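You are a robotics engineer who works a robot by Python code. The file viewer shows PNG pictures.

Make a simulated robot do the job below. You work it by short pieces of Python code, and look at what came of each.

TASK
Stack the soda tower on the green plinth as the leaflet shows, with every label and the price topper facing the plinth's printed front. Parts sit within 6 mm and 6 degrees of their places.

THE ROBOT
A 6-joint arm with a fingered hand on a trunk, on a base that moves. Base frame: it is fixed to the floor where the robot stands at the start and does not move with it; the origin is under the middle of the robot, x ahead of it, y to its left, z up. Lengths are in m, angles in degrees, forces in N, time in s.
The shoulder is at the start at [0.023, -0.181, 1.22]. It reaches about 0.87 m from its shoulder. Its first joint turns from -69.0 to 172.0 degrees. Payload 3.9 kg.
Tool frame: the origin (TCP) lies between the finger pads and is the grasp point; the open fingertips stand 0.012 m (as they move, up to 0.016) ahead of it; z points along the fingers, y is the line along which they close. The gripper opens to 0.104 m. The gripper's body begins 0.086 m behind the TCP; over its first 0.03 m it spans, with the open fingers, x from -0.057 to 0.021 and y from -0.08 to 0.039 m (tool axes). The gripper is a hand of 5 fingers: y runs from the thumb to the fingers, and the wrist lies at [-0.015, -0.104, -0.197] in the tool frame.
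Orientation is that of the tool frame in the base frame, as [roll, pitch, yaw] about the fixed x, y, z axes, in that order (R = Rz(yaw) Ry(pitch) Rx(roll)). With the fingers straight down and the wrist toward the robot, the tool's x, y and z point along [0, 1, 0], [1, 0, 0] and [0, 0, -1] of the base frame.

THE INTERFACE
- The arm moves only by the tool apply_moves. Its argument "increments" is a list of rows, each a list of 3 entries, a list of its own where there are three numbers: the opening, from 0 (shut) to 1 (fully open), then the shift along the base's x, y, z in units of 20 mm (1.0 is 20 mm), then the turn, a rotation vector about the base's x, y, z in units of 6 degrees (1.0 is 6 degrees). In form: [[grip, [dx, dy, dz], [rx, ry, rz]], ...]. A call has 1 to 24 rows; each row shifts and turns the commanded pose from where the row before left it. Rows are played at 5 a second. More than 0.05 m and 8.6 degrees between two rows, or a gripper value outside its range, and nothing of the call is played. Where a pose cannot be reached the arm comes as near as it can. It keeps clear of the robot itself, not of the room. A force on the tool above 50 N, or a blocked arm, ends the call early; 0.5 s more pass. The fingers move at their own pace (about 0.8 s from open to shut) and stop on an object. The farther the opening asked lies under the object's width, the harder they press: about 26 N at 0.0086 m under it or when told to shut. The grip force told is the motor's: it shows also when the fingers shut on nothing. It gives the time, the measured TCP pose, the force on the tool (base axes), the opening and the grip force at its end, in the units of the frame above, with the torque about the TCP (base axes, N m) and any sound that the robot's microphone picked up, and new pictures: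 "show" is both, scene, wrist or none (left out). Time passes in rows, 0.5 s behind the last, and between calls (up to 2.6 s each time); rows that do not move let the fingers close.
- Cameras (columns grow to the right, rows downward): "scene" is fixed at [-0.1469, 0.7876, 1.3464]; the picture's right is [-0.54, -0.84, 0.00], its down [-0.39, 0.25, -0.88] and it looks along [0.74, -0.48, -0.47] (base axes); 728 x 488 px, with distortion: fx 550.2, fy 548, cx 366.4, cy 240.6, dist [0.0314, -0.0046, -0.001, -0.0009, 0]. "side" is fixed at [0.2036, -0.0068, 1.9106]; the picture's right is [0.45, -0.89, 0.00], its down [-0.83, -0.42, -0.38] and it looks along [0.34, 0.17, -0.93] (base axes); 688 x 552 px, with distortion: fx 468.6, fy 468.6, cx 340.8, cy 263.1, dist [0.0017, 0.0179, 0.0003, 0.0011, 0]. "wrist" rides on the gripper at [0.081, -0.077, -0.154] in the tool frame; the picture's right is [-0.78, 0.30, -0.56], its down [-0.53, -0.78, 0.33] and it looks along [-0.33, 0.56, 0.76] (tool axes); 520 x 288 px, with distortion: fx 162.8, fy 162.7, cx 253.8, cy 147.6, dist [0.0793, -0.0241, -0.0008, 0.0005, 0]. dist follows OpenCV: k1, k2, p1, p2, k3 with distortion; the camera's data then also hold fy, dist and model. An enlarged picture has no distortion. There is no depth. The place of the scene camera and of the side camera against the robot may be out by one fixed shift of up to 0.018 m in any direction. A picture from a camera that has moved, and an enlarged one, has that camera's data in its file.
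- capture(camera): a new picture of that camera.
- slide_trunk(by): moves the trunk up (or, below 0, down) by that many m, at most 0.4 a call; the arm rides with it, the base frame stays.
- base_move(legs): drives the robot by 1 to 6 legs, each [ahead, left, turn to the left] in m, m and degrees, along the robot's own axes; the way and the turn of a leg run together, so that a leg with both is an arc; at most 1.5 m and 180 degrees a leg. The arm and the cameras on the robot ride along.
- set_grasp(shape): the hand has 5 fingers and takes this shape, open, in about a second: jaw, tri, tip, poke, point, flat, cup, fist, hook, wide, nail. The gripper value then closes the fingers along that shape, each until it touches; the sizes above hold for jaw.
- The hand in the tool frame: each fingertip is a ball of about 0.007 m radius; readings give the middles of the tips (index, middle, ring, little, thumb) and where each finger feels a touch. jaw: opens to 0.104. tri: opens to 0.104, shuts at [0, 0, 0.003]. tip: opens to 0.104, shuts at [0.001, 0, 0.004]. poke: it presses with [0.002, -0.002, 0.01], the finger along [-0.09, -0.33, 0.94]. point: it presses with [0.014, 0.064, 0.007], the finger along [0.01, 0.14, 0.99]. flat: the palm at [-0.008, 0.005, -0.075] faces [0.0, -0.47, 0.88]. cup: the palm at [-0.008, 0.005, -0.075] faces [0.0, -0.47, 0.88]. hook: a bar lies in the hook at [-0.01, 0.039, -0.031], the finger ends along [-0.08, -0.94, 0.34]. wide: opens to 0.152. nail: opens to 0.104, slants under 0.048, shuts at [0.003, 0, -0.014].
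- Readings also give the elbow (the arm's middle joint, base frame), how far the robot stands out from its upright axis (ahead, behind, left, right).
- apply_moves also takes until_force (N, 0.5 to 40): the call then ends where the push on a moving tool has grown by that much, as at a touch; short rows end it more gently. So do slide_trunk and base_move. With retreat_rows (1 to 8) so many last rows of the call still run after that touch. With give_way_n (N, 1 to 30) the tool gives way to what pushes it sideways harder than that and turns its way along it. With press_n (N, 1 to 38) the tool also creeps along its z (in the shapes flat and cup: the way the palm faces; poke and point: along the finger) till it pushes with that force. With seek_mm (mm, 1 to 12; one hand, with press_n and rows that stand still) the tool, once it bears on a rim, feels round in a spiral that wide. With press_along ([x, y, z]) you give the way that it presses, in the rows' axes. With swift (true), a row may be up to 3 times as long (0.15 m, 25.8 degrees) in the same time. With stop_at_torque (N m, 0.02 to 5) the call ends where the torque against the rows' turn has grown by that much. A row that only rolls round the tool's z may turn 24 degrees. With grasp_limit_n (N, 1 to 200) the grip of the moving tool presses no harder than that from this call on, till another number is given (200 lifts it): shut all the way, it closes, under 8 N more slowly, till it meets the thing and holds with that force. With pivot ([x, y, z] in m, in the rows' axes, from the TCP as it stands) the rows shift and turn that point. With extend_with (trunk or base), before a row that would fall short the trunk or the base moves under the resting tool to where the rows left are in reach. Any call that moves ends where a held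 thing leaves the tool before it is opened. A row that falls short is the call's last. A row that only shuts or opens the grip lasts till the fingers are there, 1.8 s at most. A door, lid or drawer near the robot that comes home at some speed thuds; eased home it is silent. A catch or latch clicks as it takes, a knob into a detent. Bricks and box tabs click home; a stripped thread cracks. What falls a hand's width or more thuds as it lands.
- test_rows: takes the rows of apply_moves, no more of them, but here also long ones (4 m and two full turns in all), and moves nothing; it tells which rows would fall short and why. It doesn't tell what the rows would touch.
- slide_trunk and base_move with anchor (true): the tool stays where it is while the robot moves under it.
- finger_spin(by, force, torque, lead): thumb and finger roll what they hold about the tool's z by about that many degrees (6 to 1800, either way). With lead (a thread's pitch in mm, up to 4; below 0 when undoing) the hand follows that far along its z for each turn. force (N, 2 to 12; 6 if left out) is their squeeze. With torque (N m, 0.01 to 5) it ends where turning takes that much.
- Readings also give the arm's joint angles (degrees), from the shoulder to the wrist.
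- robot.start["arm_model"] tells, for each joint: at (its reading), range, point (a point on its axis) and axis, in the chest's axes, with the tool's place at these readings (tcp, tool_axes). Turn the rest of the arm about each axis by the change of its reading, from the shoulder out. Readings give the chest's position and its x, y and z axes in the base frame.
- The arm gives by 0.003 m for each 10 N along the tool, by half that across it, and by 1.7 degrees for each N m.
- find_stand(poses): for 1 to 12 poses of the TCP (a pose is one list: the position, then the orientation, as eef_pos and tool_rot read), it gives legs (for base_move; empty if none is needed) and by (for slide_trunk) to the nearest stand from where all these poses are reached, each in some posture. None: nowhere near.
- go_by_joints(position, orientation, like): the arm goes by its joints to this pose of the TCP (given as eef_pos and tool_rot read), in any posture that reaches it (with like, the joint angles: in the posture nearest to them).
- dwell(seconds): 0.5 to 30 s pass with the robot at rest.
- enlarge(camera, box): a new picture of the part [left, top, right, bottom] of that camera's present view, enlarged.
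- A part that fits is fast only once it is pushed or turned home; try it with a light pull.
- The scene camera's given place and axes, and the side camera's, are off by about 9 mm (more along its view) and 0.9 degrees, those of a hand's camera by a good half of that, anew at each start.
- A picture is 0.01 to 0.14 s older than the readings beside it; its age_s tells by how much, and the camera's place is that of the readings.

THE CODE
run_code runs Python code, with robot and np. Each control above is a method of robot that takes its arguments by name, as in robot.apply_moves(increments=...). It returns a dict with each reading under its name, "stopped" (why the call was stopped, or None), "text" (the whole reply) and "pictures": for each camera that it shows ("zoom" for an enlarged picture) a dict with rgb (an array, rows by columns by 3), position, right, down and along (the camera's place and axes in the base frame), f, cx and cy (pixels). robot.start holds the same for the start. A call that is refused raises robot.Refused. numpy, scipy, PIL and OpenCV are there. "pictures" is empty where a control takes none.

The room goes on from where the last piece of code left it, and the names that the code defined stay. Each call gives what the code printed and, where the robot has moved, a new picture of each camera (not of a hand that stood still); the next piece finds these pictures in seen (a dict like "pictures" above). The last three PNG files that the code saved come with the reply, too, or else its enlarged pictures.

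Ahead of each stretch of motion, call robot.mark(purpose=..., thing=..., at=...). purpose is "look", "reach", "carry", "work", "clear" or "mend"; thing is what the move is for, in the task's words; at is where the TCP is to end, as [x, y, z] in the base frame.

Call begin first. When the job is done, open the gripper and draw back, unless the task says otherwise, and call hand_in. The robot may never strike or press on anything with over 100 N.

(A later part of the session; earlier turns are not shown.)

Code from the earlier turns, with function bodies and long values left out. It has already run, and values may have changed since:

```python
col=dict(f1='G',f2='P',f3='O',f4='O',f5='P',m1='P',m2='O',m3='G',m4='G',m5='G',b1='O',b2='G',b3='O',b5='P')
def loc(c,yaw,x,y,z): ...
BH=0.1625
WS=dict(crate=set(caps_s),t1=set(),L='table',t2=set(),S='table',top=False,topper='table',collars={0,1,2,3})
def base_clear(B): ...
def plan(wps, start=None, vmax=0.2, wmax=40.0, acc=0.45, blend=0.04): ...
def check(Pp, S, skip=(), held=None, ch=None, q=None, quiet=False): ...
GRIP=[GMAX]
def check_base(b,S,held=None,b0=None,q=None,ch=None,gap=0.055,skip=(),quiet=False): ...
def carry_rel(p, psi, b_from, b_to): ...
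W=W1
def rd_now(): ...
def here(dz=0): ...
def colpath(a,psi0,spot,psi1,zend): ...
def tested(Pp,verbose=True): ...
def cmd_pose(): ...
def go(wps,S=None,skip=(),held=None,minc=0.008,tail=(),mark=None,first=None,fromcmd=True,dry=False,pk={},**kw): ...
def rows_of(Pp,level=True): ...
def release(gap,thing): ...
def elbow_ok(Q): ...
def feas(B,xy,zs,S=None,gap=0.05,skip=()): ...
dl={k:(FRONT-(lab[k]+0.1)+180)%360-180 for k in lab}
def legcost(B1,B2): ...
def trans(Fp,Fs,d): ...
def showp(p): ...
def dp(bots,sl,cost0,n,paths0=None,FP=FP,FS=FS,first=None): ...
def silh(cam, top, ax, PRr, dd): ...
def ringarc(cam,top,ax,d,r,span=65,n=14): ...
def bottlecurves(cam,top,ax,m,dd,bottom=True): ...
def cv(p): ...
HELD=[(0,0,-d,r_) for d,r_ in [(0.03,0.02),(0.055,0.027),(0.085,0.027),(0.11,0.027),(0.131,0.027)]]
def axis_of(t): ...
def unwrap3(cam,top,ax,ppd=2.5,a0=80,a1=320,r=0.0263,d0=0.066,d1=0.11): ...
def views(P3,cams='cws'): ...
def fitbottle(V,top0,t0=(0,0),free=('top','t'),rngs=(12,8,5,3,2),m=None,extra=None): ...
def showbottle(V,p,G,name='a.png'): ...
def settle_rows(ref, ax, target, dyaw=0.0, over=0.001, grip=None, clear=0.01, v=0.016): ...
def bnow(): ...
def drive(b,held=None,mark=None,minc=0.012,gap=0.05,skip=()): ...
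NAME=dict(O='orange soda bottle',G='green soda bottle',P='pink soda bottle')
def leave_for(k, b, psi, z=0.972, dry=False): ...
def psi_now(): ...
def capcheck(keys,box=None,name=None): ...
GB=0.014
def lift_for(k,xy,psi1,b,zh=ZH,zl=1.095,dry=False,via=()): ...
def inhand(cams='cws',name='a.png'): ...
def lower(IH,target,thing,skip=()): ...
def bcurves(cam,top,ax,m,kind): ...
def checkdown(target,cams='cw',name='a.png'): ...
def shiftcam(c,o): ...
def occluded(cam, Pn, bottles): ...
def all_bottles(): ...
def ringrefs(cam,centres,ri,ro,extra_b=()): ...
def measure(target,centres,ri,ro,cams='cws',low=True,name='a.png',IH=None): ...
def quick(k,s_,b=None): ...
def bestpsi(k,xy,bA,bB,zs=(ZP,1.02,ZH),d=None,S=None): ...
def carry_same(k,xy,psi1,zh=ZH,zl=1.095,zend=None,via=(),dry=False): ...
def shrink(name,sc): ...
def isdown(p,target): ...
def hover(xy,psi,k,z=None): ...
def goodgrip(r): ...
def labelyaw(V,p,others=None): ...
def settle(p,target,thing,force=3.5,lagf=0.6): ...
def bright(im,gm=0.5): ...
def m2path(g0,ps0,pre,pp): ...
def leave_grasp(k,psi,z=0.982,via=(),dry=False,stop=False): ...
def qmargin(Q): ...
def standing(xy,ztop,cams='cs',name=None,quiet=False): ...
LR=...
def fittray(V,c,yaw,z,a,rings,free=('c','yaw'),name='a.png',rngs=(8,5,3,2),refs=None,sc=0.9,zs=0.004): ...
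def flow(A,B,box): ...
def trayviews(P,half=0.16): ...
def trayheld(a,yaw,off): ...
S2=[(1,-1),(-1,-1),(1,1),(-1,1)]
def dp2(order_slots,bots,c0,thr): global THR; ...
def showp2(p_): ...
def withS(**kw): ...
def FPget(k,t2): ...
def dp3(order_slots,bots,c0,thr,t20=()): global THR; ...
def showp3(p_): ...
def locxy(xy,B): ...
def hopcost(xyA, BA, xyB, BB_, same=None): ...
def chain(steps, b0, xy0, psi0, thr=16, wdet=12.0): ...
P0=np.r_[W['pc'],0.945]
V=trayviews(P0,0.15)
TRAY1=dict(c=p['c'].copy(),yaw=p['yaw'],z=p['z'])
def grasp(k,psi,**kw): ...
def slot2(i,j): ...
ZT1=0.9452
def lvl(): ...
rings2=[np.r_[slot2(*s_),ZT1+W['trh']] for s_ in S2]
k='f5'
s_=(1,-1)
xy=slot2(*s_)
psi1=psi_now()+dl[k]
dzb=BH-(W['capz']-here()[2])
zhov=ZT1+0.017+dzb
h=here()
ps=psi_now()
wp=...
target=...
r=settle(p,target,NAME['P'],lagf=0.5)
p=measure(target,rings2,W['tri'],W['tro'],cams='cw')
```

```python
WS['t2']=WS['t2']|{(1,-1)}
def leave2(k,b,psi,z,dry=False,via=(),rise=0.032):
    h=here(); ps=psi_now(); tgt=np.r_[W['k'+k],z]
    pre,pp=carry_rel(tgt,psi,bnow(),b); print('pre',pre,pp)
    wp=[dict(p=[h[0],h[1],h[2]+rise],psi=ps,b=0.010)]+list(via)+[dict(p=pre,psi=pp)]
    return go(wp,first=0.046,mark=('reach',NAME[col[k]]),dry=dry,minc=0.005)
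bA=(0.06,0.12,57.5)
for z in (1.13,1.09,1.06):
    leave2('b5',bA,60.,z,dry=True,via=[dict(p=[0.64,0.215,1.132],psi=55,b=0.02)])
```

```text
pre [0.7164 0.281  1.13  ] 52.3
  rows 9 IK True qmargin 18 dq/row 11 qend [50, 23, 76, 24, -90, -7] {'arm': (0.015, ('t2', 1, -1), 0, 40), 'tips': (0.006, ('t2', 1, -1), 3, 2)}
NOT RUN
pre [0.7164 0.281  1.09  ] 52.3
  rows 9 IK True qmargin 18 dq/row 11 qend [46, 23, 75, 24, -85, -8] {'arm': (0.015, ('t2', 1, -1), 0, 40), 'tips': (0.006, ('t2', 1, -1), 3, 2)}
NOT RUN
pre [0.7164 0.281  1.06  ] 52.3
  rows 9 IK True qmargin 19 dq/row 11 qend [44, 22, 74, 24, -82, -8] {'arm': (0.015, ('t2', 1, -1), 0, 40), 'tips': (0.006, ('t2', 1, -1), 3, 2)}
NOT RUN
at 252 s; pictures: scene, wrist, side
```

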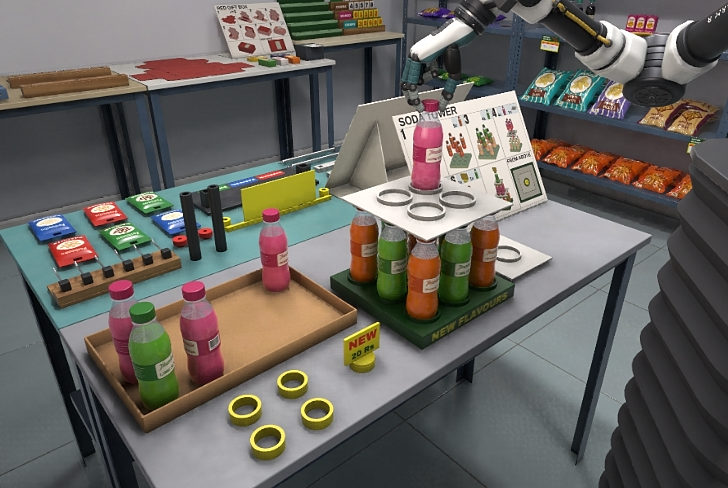

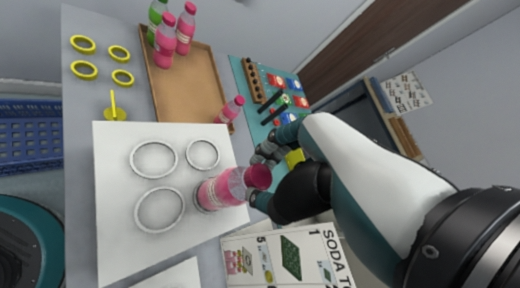

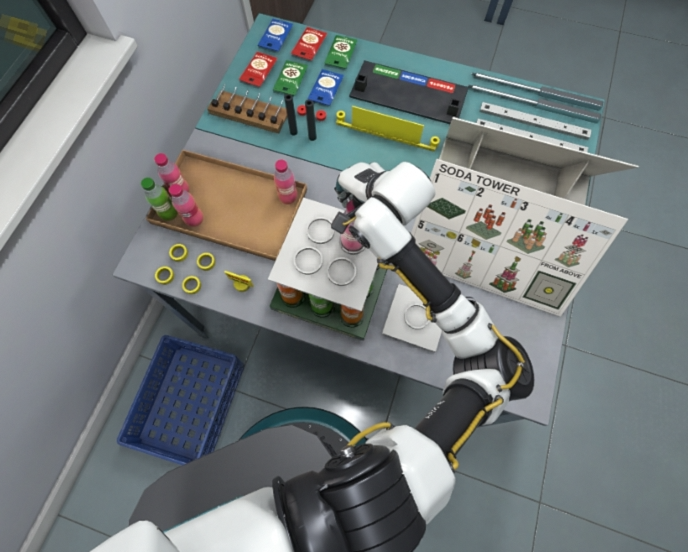

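```python
k='b5'; psi0=60.
r=leave2(k,bA,psi0,1.06,via=[dict(p=[0.645,0.218,1.136],psi=55,b=0.02)],rise=0.036)
if r and not r['stopped']:
    r=drive(bA,mark=('reach',NAME['P'],np.r_[W['k'+k],1.06]))
    if r and not r['stopped']:
        PL2={(1,-1):standing(slot2(1,-1),lvl()[1],'cs')}
        r=grasp(k,psi0); print(goodgrip(r))
```

```text
pre [0.7164 0.281  1.06  ] 52.3
  rows 9 IK True qmargin 18 dq/row 10 qend [44, 22, 74, 24, -82, -8] {'arm': (0.015, ('t2', 1, -1), 0, 40), 'tips': (0.006, ('t2', 1, -1), 3, 2)}
t 256.1 tcp [0.7173, 0.2811, 1.0601] rot [179.4, -0.4, 142.5] psi 52.5 F [0.4, -0.2, 0.3] gap 0.047 gf 0.1 q [42.9, 22.7, 0.0, 75.1, 24.4, -81.8, -7.8] base [0.0169, 0.0595, 49.8] ch [0.0042, 0.036, 1.3451]  
    ["joints allow a turn about the tool's z of: [100.0, -50.0]"]
   target [ 0.7164  0.281   1.06   52.3   ] err [0.0009 0.0001 0.0001]
  base leg [0.074 0.001 7.7  ] tcp end [0.723 0.434 1.063] {'arm': (0.061, ('t2', 1, -1), 11, 8), 'tips': (0.088, ('t2', 1, -1), 0, 2), 'base': 0.042}
t 257.9 tcp [0.725, 0.4314, 1.0609] rot [179.4, -0.4, 150.2] psi 60.2 F [0.4, -0.3, 0.1] gap 0.047 gf 0.0 q [42.8, 22.7, 0.0, 75.4, 24.5, -81.8, -7.7] base [0.0614, 0.1207, 57.4] ch [0.0499, 0.0949, 1.3454]  
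standing [0.6039 0.1735 1.1073] off mm [ 0.4  0.3 -0.4] label {'cL': -1.1, 'sR': -0.6}
  rows 7 IK True qmargin 33 dq/row 5 qend [38, 19, 56, 24, -59, -15] {'arm': (0.048, ('t2', 1, -1), 10, 8), 'tips': (0.086, 'L', 8, 2)}
t 261.0 tcp [0.7234, 0.4337, 0.9101] rot [179.9, -0.1, 150.1] psi 60.1 F [-0.1, 0.4, 0.0] gap 0.022 gf 20.1 q [37.6, 18.6, 0.0, 57.2, 23.4, -59.8, -14.4] base [0.0613, 0.1205, 57.4] ch [0.0496, 0.0947, 1.3454]  
    ['touch: [[0.007, 0.0138, 0.0036], [-0.0056, 0.013, 0.0041], -, -, [0.0002, -0.0146, 0.0019]]', "joints allow a turn about the tool's z of: [80.0, -30.0]"]
   target [ 0.7234  0.4332  0.9108 60.    ] err [-0.      0.0005 -0.0007]
True
at 261 s; pictures: scene, wrist, side, 541_zoom.png, 542_zoom.png
```

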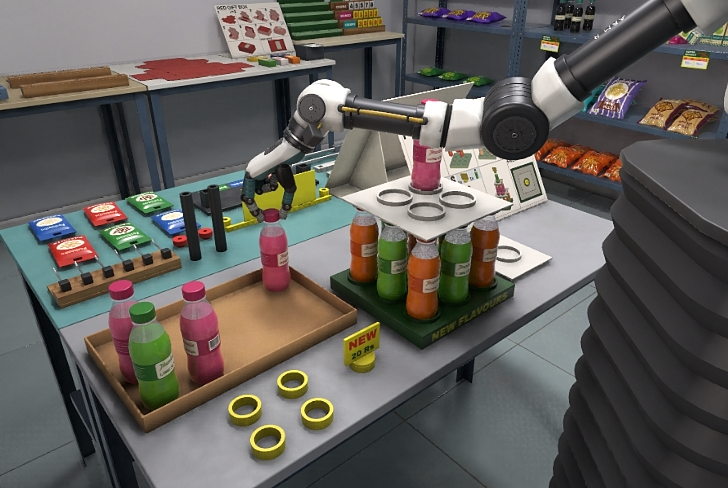

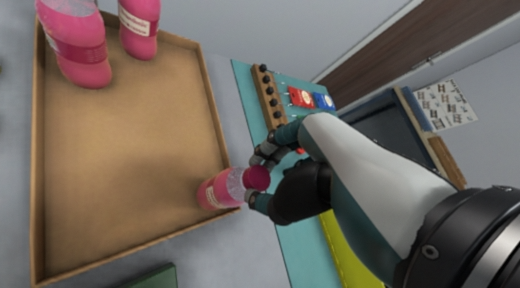

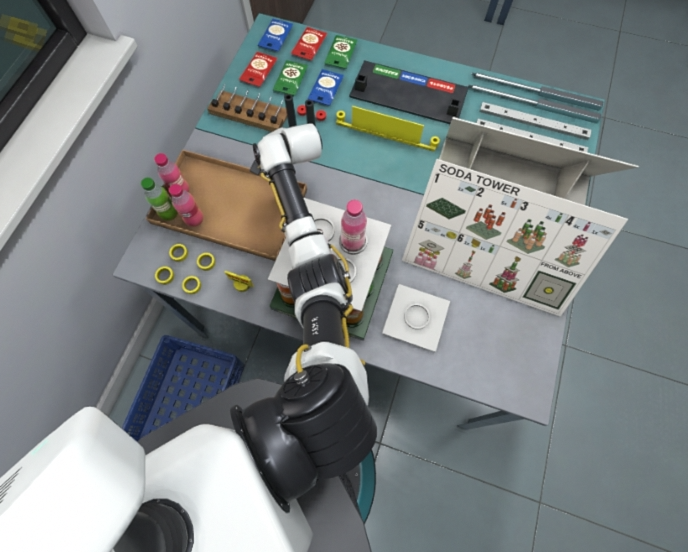

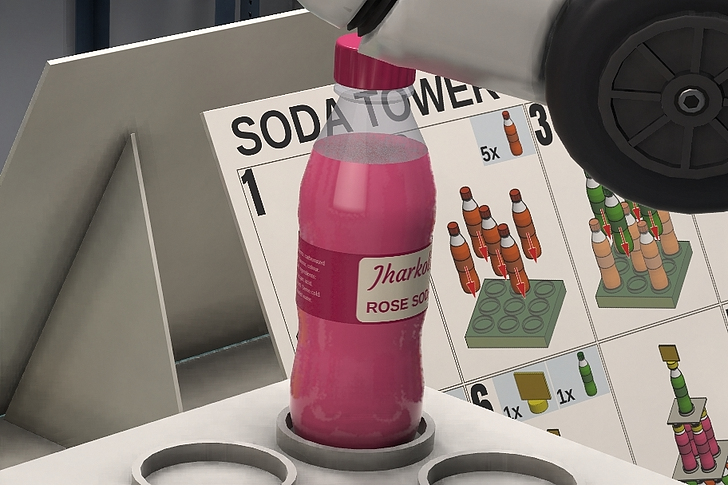

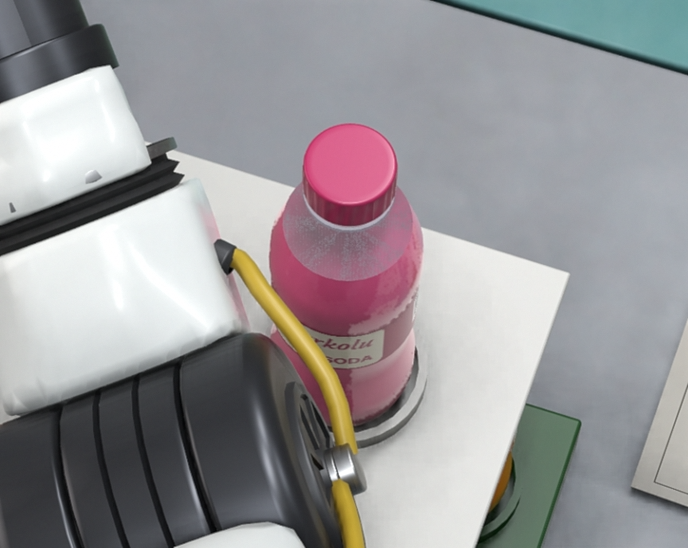

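```python
def plan_carry(k,s_,b,stand_off=(0,0),via=(),dry=True,dz=0.012,zl=None):
    xy=slot2(*s_); h=here(); ps=psi_now(); psi1=ps+dl[k]; dzb=BH-(W['capz']-h[2]); zhov=ZT1+0.017+dzb
    S=withS(crate=WS['crate']-{k})
    pre,pp=carry_rel(np.r_[xy+stand_off,zhov+dz],psi1,bnow(),b); print('pre',pre,pp,'psi1',psi1,'zhov',zhov)
    wp=[dict(p=[h[0],h[1],zl or zhov+dz],psi=ps+np.clip(pp-ps,-25,25)*0.6,b=0.04)]+list(via)+[dict(p=pre,psi=pp)]
    Pp=plan(wp,dict(p=cmd_pose(),psi=ps,g=GRIP[0]),acc=0.35); ok,Qs,out=check(Pp,S,held=HELD); tested(Pp)
    check_base(b,S,held=HELD,q=Qs[-1],gap=0.03)
    return wp,xy,psi1,zhov
for b_,so in (((-0.1,0.1,50.),(0,0)),((-0.1,0.1,50.),(-0.005,0.03)),((-0.08,0.1,47.),(-0.005,0.03))):
    o=plan_carry('b5',(-1,-1),b_,so)
```

```text
pre [0.6742 0.2635 1.1315] 36.06437712813447 psi1 28.66437712813447 zhov 1.1195278354060691
  rows 13 IK True qmargin 17 dq/row 11 qend [9, 62, 120, 43, -86, 45] {'arm': (0.05, ('t2', 1, -1), 0, 8), 'tips': (0.071, ('t2', 1, -1), 26, 2), 'held': (0.022, 'L', 26, 4)}
  base leg [-0.112  0.118 -7.4  ] tcp end [0.526 0.163 1.132] {'arm': (0.032, ('t2', 1, -1), 16, 40), 'tips': (0.013, ('t2', 1, -1), 15, 1), 'held': (-0.022, ('t2', 1, -1), 12, 2), 'base': 0.038}
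pre [0.6654 0.2926 1.1315] 36.06437712813447 psi1 28.66437712813447 zhov 1.1195278354060691
  rows 12 IK True qmargin 15 dq/row 10 qend [20, 45, 117, 31, -99, 35] {'arm': (0.05, ('t2', 1, -1), 0, 8), 'tips': (0.092, ('t2', 1, -1), 24, 2), 'held': (0.021, 'L', 24, 4)}
  base leg [-0.112  0.118 -7.4  ] tcp end [0.521 0.193 1.132] {'arm': (0.043, ('t2', 1, -1), 17, 40), 'tips': (0.032, ('t2', 1, -1), 16, 1), 'held': (0.007, ('t2', 1, -1), 13, 2), 'base': 0.038}
pre [0.6359 0.3203 1.1315] 39.06437712813447 psi1 28.66437712813447 zhov 1.1195278354060691
  rows 12 IK True qmargin 10 dq/row 11 qend [24, 34, 118, 23, -105, 28] {'arm': (0.05, ('t2', 1, -1), 0, 8), 'tips': (0.094, 'L', 4, 2), 'held': (0.02, 'L', 22, 4)}
  base leg [ -0.103   0.099 -10.4  ] tcp end [0.521 0.193 1.132] {'arm': (0.046, ('t2', 1, -1), 18, 40), 'tips': (0.038, ('t2', 1, -1), 17, 1), 'held': (0.018, ('t2', 1, -1), 15, 2), 'base': 0.04}
at 261 s; pictures: scene, wrist, side
```

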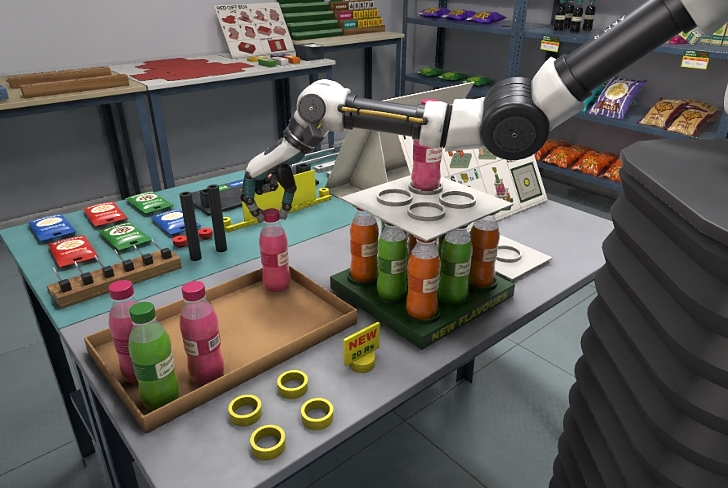

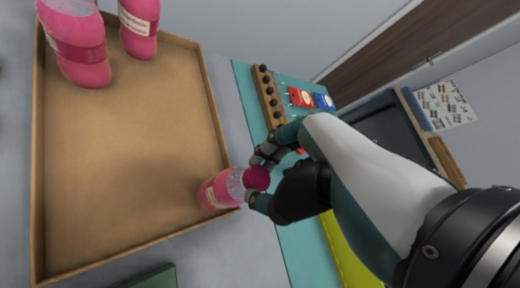

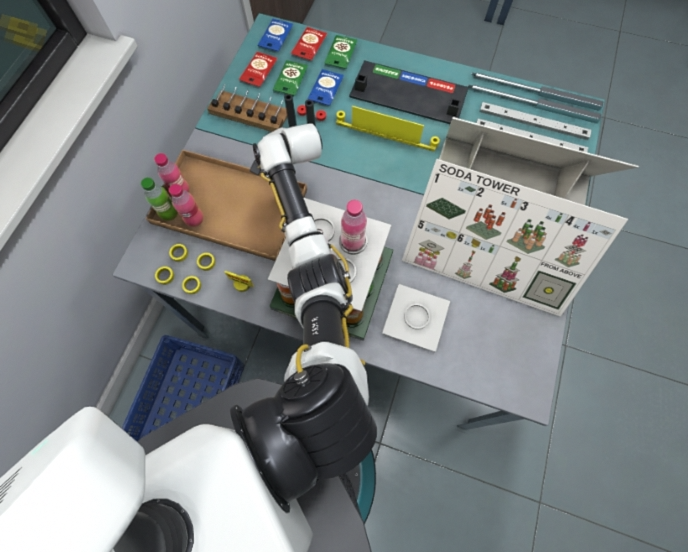

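```python
k='b5'; s_=(-1,-1); bB=(-0.1,0.1,49.)
wp,xy,psi1,zhov=plan_carry(k,s_,bB,(0.002,0.06))
WS['crate']=WS['crate']-{k}
r=go(wp,held=HELD,mark=('carry',NAME['P']),pk=dict(acc=0.35))
if r and not r['stopped']:
    r=drive(bB,held=HELD,gap=0.03,mark=('carry',NAME['P'],np.r_[xy+[0.002,0.06],zhov+0.012]),minc=0.015)
    if r and not r['stopped']:
        r=hover(xy,psi1,k,zhov); target=np.r_[xy,ZT1]; p=measure(target,rings2,W['tri'],W['tro'],cams='cw')
```

```text
pre [0.6649 0.3338 1.1315] 37.06437712813447 psi1 28.66437712813447 zhov 1.1195278354060691
  rows 11 IK True qmargin 12 dq/row 10 qend [29, 31, 110, 19, -103, 24] {'arm': (0.05, ('t2', 1, -1), 0, 8), 'tips': (0.094, 'L', 4, 2), 'held': (0.022, 'L', 22, 4)}
  base leg [-0.113  0.117 -8.4  ] tcp end [0.528 0.223 1.132] {'arm': (0.059, ('t2', 1, -1), 20, 40), 'tips': (0.052, ('t2', 1, -1), 19, 1), 'held': (0.021, 'L', 2, 4), 'base': 0.039}
  rows 11 IK True qmargin 12 dq/row 10 qend [29, 31, 110, 19, -103, 24] {'arm': (0.05, ('t2', 1, -1), 0, 8), 'tips': (0.094, 'L', 4, 2), 'held': (0.022, 'L', 22, 4)}
t 263.7 tcp [0.6643, 0.3323, 1.1312] rot [-179.8, 0.4, 126.9] psi 36.9 F [0.3, -0.3, -2.5] gap 0.0209 gf 19.4 q [29.7, 30.0, 0.0, 110.2, 17.7, -104.1, 23.8] base [0.0613, 0.1205, 57.4] ch [0.0493, 0.093, 1.3466]  
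    ['touch: [[0.0055, 0.0132, 0.0043], [-0.0065, 0.0128, 0.0043], -, -, [-0.0005, -0.0152, 0.003]]', "joints allow a turn about the tool's z of: [50.0, -90.0]"]
   target [ 0.6649  0.3338  1.1315 37.0644] err [-0.0006 -0.0015 -0.0003]
  base leg [-0.113  0.117 -8.4  ] tcp end [0.525 0.223 1.135] {'arm': (0.063, ('t2', 1, -1), 19, 40), 'tips': (0.055, ('t2', 1, -1), 18, 1), 'held': (0.024, 'L', 2, 4), 'base': 0.039}
t 265.9 tcp [0.5285, 0.2204, 1.1313] rot [-179.9, 0.1, 118.4] psi 28.4 F [-0.9, 0.9, -2.6] gap 0.0208 gf 19.1 q [29.6, 30.3, 0.0, 110.2, 18.2, -103.8, 24.1] base [-0.1028, 0.094, 49.0] ch [-0.1152, 0.075, 1.3458]  
    ['touch: [[0.0054, 0.0137, 0.0037], [-0.0066, 0.0124, 0.0035], -, -, [-0.002, -0.0152, 0.0025]]']
  rows 5 IK True qmargin 12 dq/row 9 qend [13, 53, 118, 37, -91, 39] {'arm': (0.032, ('t2', 1, -1), 10, 40), 'tips': (0.031, ('t2', 1, -1), 10, 1), 'held': (0.008, 'L', 10, 4)}
t 268.2 tcp [0.5281, 0.1623, 1.1203] rot [-179.9, 0.1, 118.3] psi 28.3 F [0.2, -0.2, -3.7] gap 0.0209 gf 19.1 q [14.3, 52.2, 0.0, 118.3, 36.1, -92.3, 38.7] base [-0.1026, 0.094, 49.0] ch [-0.1145, 0.0742, 1.3468]  
    ['touch: [[0.0054, 0.0138, 0.0044], [-0.0072, 0.0129, 0.0044], -, -, [-0.0009, -0.0154, 0.0027]]', "joints allow a turn about the tool's z of: [40.0, -90.0]"]
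   target [ 0.5262  0.1628  1.1195 28.6644] err [ 0.0019 -0.0005  0.0008]
   o [ 0.7 -0.3  0.3] [-0.04  0.    0.07] cmd-meas [-1.8  0.5 -0.3] tilt [-0.79 -0.27] bottom-target [ 0.6 -3.7 17. ] label {'cL': -0.6, 'wL': 0.2}
at 268 s; pictures: scene, wrist, side, a.png
```

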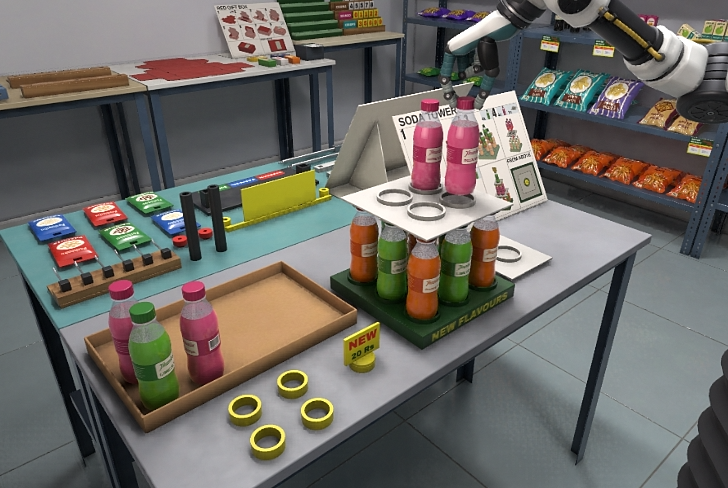

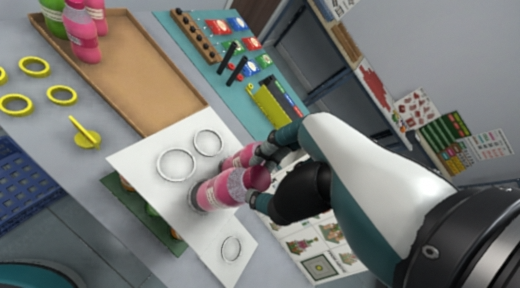

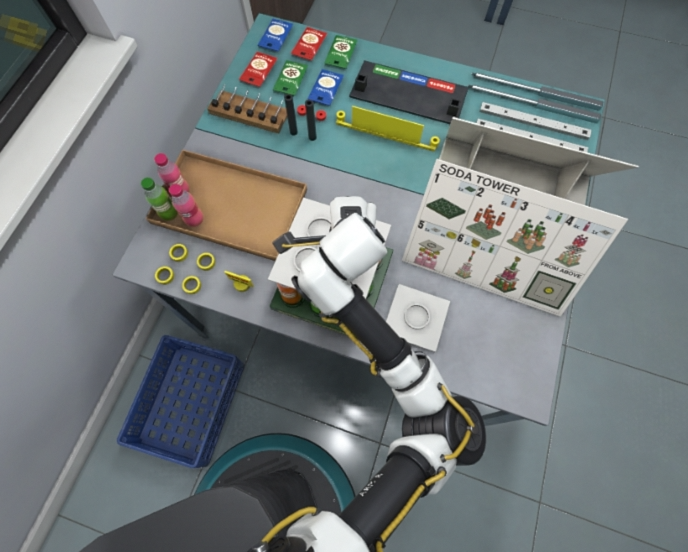

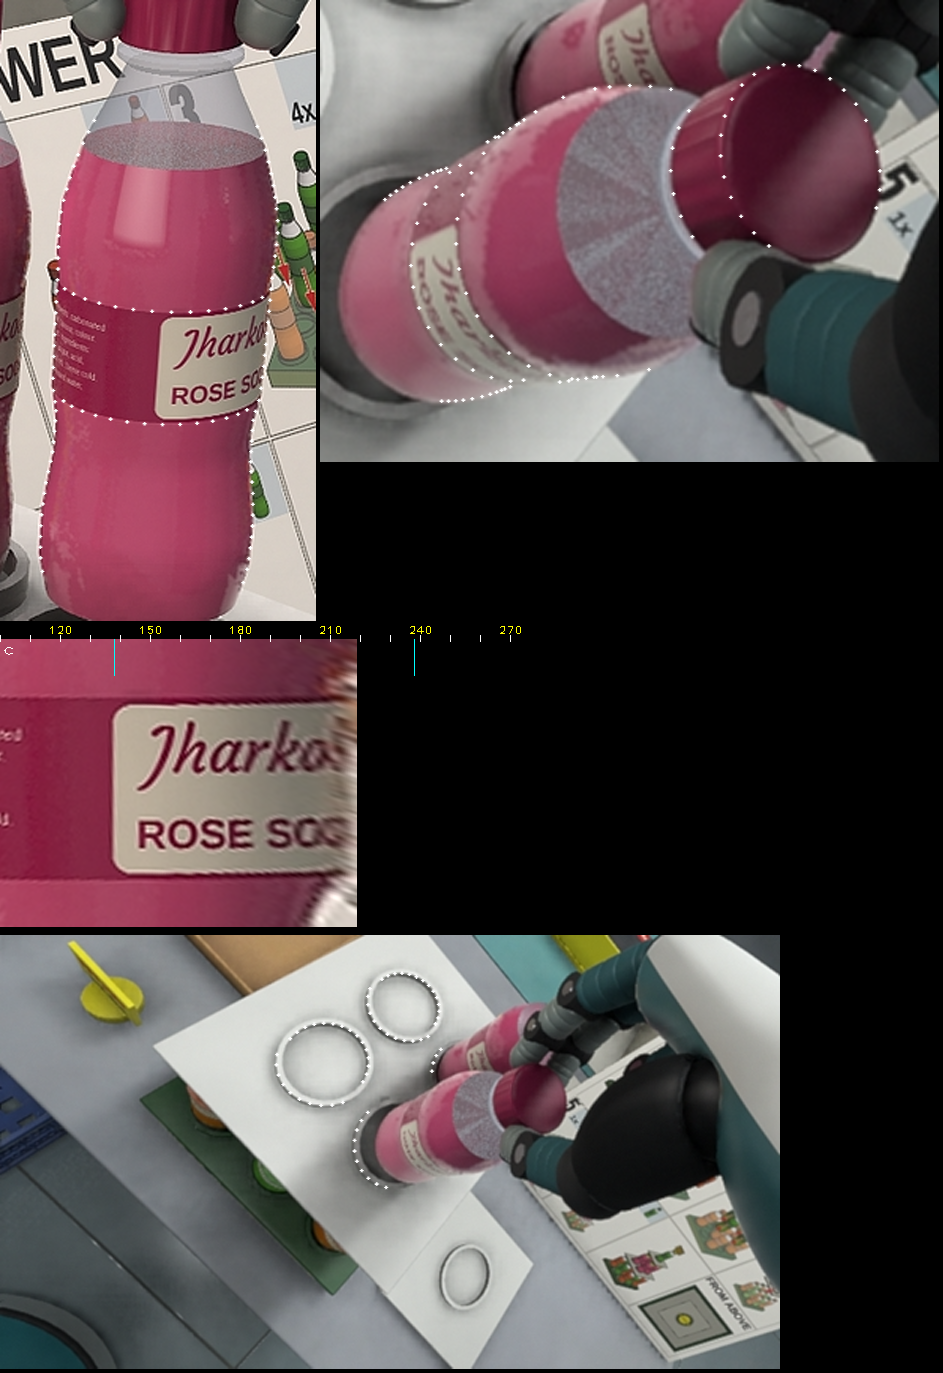

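```python
r=settle(p,target,NAME['P'],lagf=0.5)
p=measure(target,rings2,W['tri'],W['tro'],cams='cw'); print(isdown(p,target))
WS['t2']=WS['t2']|{(-1,-1)}
# next: m1
bA=(0.14,0.14,87.5)
leave2('m1',bA,100.,1.03,dry=True,rise=0.034,via=[])
print(base_clear(np.array([[0.14,0.14,87.5,0.005],[0.13,0.13,87.5,0.005]])))
```

```text
settled: tcp [0.5255, 0.1649, 1.1035] aim [0.5262 0.165  1.1019] F [0.6, 0.3, -2.3] stop
   o [ 1.4 -0.7  0.2] [-0.07 -0.03  0.05] cmd-meas [-0.8  0.6 -0. ] tilt [-0.18 -0.12] bottom-target [-0.6 -0.2 -0. ] label {'cL': -0.6, 'wL': -0.1}
True
pre [0.6164 0.2552 1.03  ] 61.5
  rows 9 IK True qmargin 22 dq/row 14 qend [39, 31, 72, 39, -79, -21] {'arm': (0.001, ('t2', -1, -1), 11, 31), 'tips': (-0.013, ('t2', -1, -1), 10, 2)}
NOT RUN
[0.0385 0.0464]
at 270 s; pictures: scene, wrist, side, a.png
```

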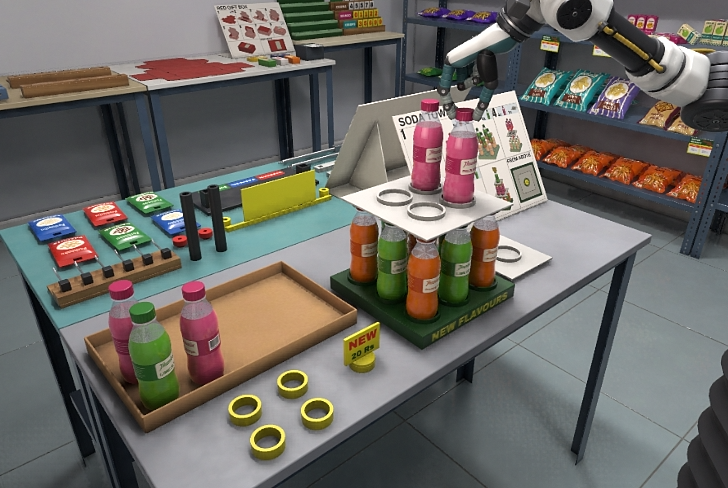

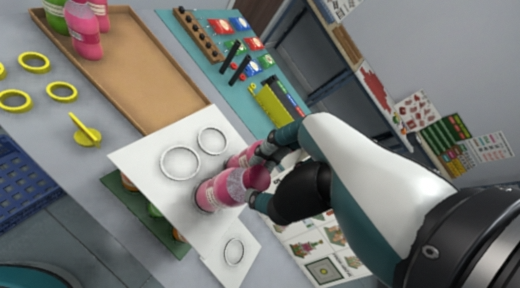

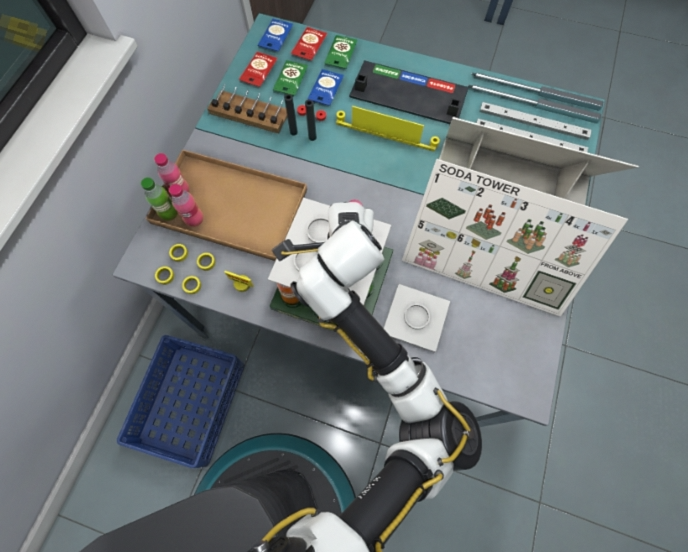

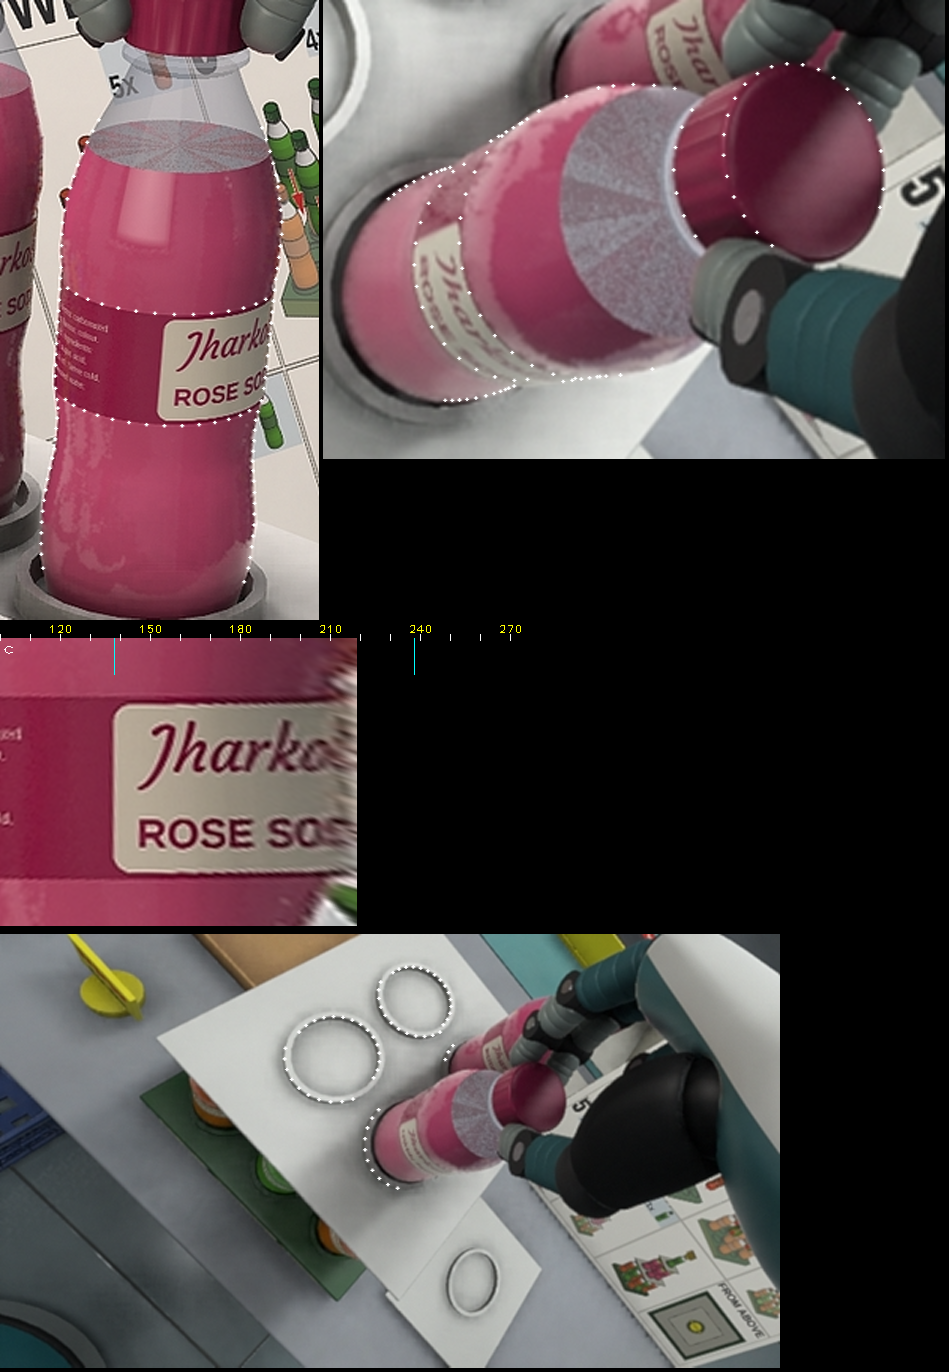

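```python
k='m1'; psi0=100.
r=leave2(k,bA,psi0,1.105,rise=0.034,via=[dict(p=[0.575,0.222,1.137],psi=47,b=0.02)])
if r and not r['stopped']:
    r=drive(bA,mark=('reach',NAME['P'],np.r_[W['k'+k],1.105]),minc=0.02)
    if r and not r['stopped']:
        PL2[(-1,-1)]=standing(slot2(-1,-1),lvl()[1],'cs')
        standing(W['k'+k],W['capz'],'cs')
```

```text
pre [0.6164 0.2552 1.105 ] 61.5
  rows 9 IK True qmargin 20 dq/row 12 qend [45, 33, 77, 40, -88, -18] {'arm': (0.016, ('t2', -1, -1), 0, 40), 'tips': (0.006, ('t2', -1, -1), 3, 2)}
t 273.6 tcp [0.6171, 0.2545, 1.1069] rot [179.6, -0.2, 151.6] psi 61.6 F [0.3, 0.0, 0.7] gap 0.0474 gf 0.1 q [44.5, 33.1, 0.0, 77.7, 40.3, -88.2, -17.1] base [-0.1026, 0.094, 49.0] ch [-0.115, 0.0759, 1.3456]  
    ["joints allow a turn about the tool's z of: [130.0, -40.0]"]
   target [ 0.6164  0.2552  1.105  61.5   ] err [ 0.0007 -0.0007  0.0019]
  base leg [ 0.135 -0.212 38.5  ] tcp end [0.599 0.714 1.109] {'arm': (0.028, ('t2', -1, -1), 11, 5), 'tips': (0.03, ('t2', 1, -1), 0, 2), 'base': 0.039}
t 276.4 tcp [0.6093, 0.7198, 1.107] rot [179.5, -0.3, -169.8] psi 100.2 F [-0.2, 0.5, 0.2] gap 0.0474 gf 0.0 q [44.6, 33.1, 0.0, 77.5, 40.3, -88.2, -17.1] base [0.1448, 0.147, 87.9] ch [0.1481, 0.1203, 1.3456]  
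standing [0.5263 0.1623 1.1076] off mm [ 0.1 -0.5 -0.1] label {'cL': 0.2, 'sR': 0.4}
standing [0.6023 0.7137 0.9158] off mm [-0.  -0.1  0.5] label {'cL': -8.3}
at 276 s; pictures: scene, wrist, side, 581_zoom.png, 582_zoom.png, 583_zoom.png
```

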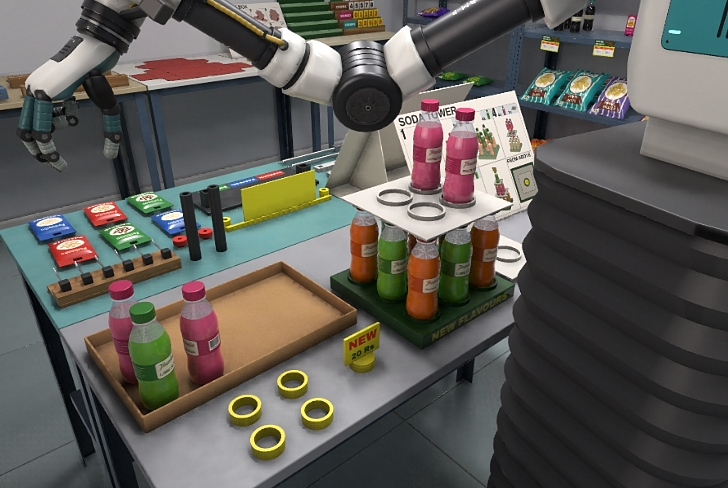

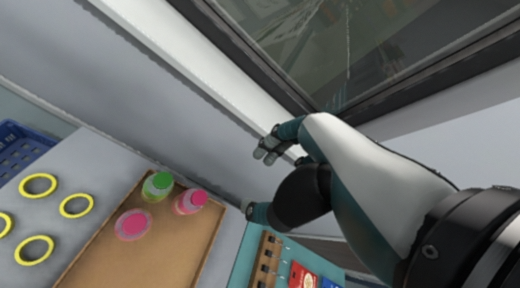

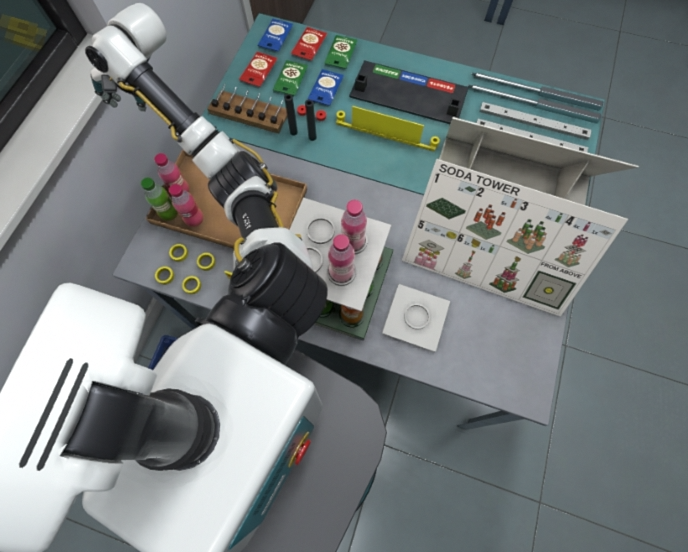

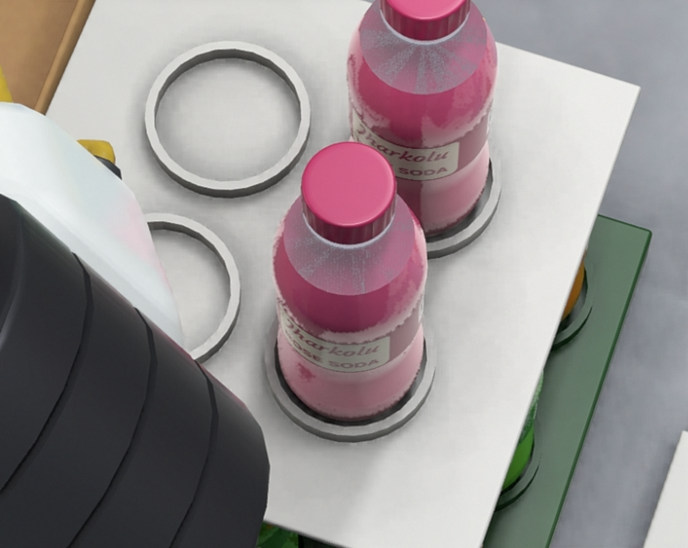

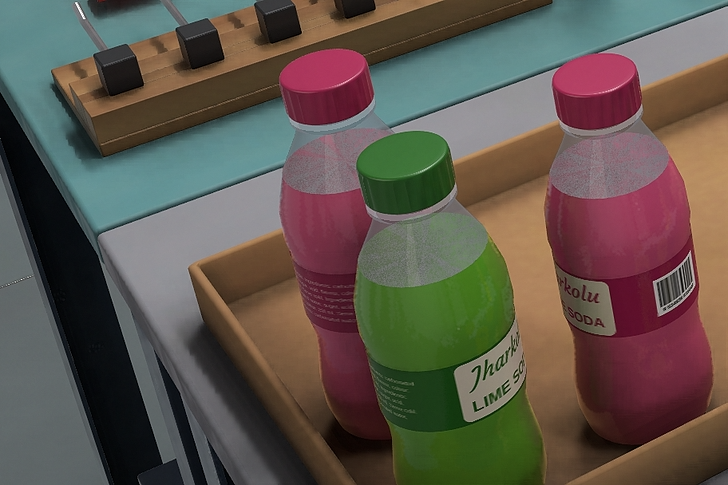

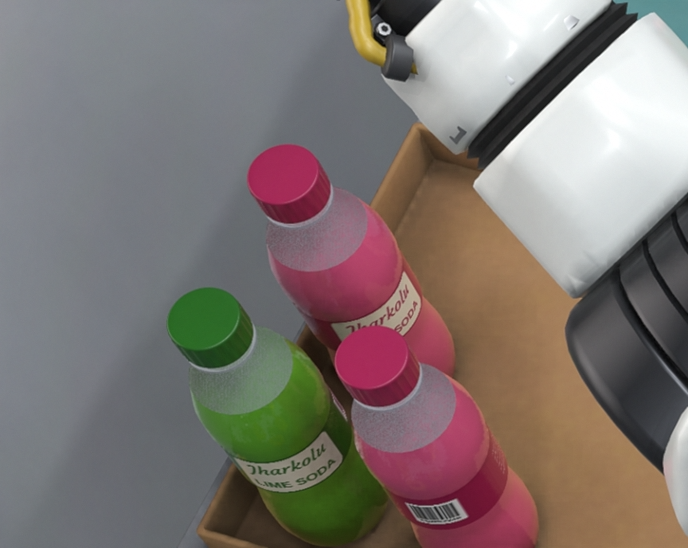

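```python
r=grasp(k,psi0); print(goodgrip(r))
for b_,so in (((-0.02,0.1,57.5),(0,0.04)),((0.0,0.1,55),(0,0.04)),((0.0,0.08,55),(0,0.04))):
    o=plan_carry('m1',(1,1),b_,so)
```

```text
rows 8 IK True qmargin 27 dq/row 5 qend [35, 27, 59, 39, -63, -29] {'arm': (0.051, 'f1', 16, 37), 'tips': (0.046, 'f1', 16, 0)}
t 279.6 tcp [0.6009, 0.7121, 0.909] rot [179.9, 0.0, -169.7] psi 100.3 F [0.1, -0.2, 0.2] gap 0.0209 gf 22.8 q [33.8, 26.8, 0.0, 60.5, 38.8, -63.5, -28.6] base [0.1448, 0.1469, 87.9] ch [0.1476, 0.1192, 1.3457]  
    ['touch: [[0.0072, 0.0127, 0.0032], [-0.0081, 0.0143, 0.0044], -, -, [0.0, -0.0145, 0.0021]]', "joints allow a turn about the tool's z of: [110.0, -20.0]"]
   target [  0.6023   0.7138   0.9108 100.    ] err [-0.0014 -0.0017 -0.0018]
True
pre [0.5774 0.6215 1.1304] 68.46455166114833 psi1 38.06455166114833 zhov 1.118427835406069
  rows 11 IK True qmargin 15 dq/row 10 qend [25, 38, 112, 27, -100, 27] {'arm': (0.04, ('t2', -1, -1), 22, 4), 'tips': (0.04, 'f1', 0, 0), 'held': (0.017, 'f1', 0, 1)}
  base leg [ -0.095   0.145 -30.4  ] tcp end [0.593 0.29  1.13 ] {'arm': (-0.039, ('t2', -1, -1), 7, 5), 'tips': (0.084, ('t2', 1, -1), 20, 2), 'held': (0.019, 'L', 19, 4), 'base': 0.033}
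pre [0.5395 0.629  1.1304] 70.96455166114833 psi1 38.06455166114833 zhov 1.118427835406069
  rows 11 IK True qmargin 11 dq/row 10 qend [28, 30, 113, 20, -104, 23] {'arm': (0.045, 'f1', 0, 37), 'tips': (0.04, 'f1', 0, 0), 'held': (0.017, 'f1', 0, 1)}
  base leg [ -0.092   0.124 -32.9  ] tcp end [0.593 0.29  1.13 ] {'arm': (-0.013, ('t2', -1, -1), 8, 5), 'tips': (0.084, ('t2', 1, -1), 20, 2), 'held': (0.019, 'L', 19, 4), 'base': 0.033}
pre [0.5286 0.6458 1.1304] 70.96455166114833 psi1 38.06455166114833 zhov 1.118427835406069
  rows 11 IK True qmargin 10 dq/row 10 qend [31, 24, 110, 15, -105, 19] {'arm': (0.045, 'f1', 0, 37), 'tips': (0.04, 'f1', 0, 0), 'held': (0.017, 'f1', 0, 1)}
  base leg [ -0.111   0.118 -32.9  ] tcp end [0.593 0.29  1.13 ] {'arm': (0.009, ('t2', -1, -1), 9, 5), 'tips': (0.084, ('t2', 1, -1), 20, 2), 'held': (0.019, 'L', 19, 4), 'base': 0.033}
at 280 s; pictures: scene, wrist, side
```

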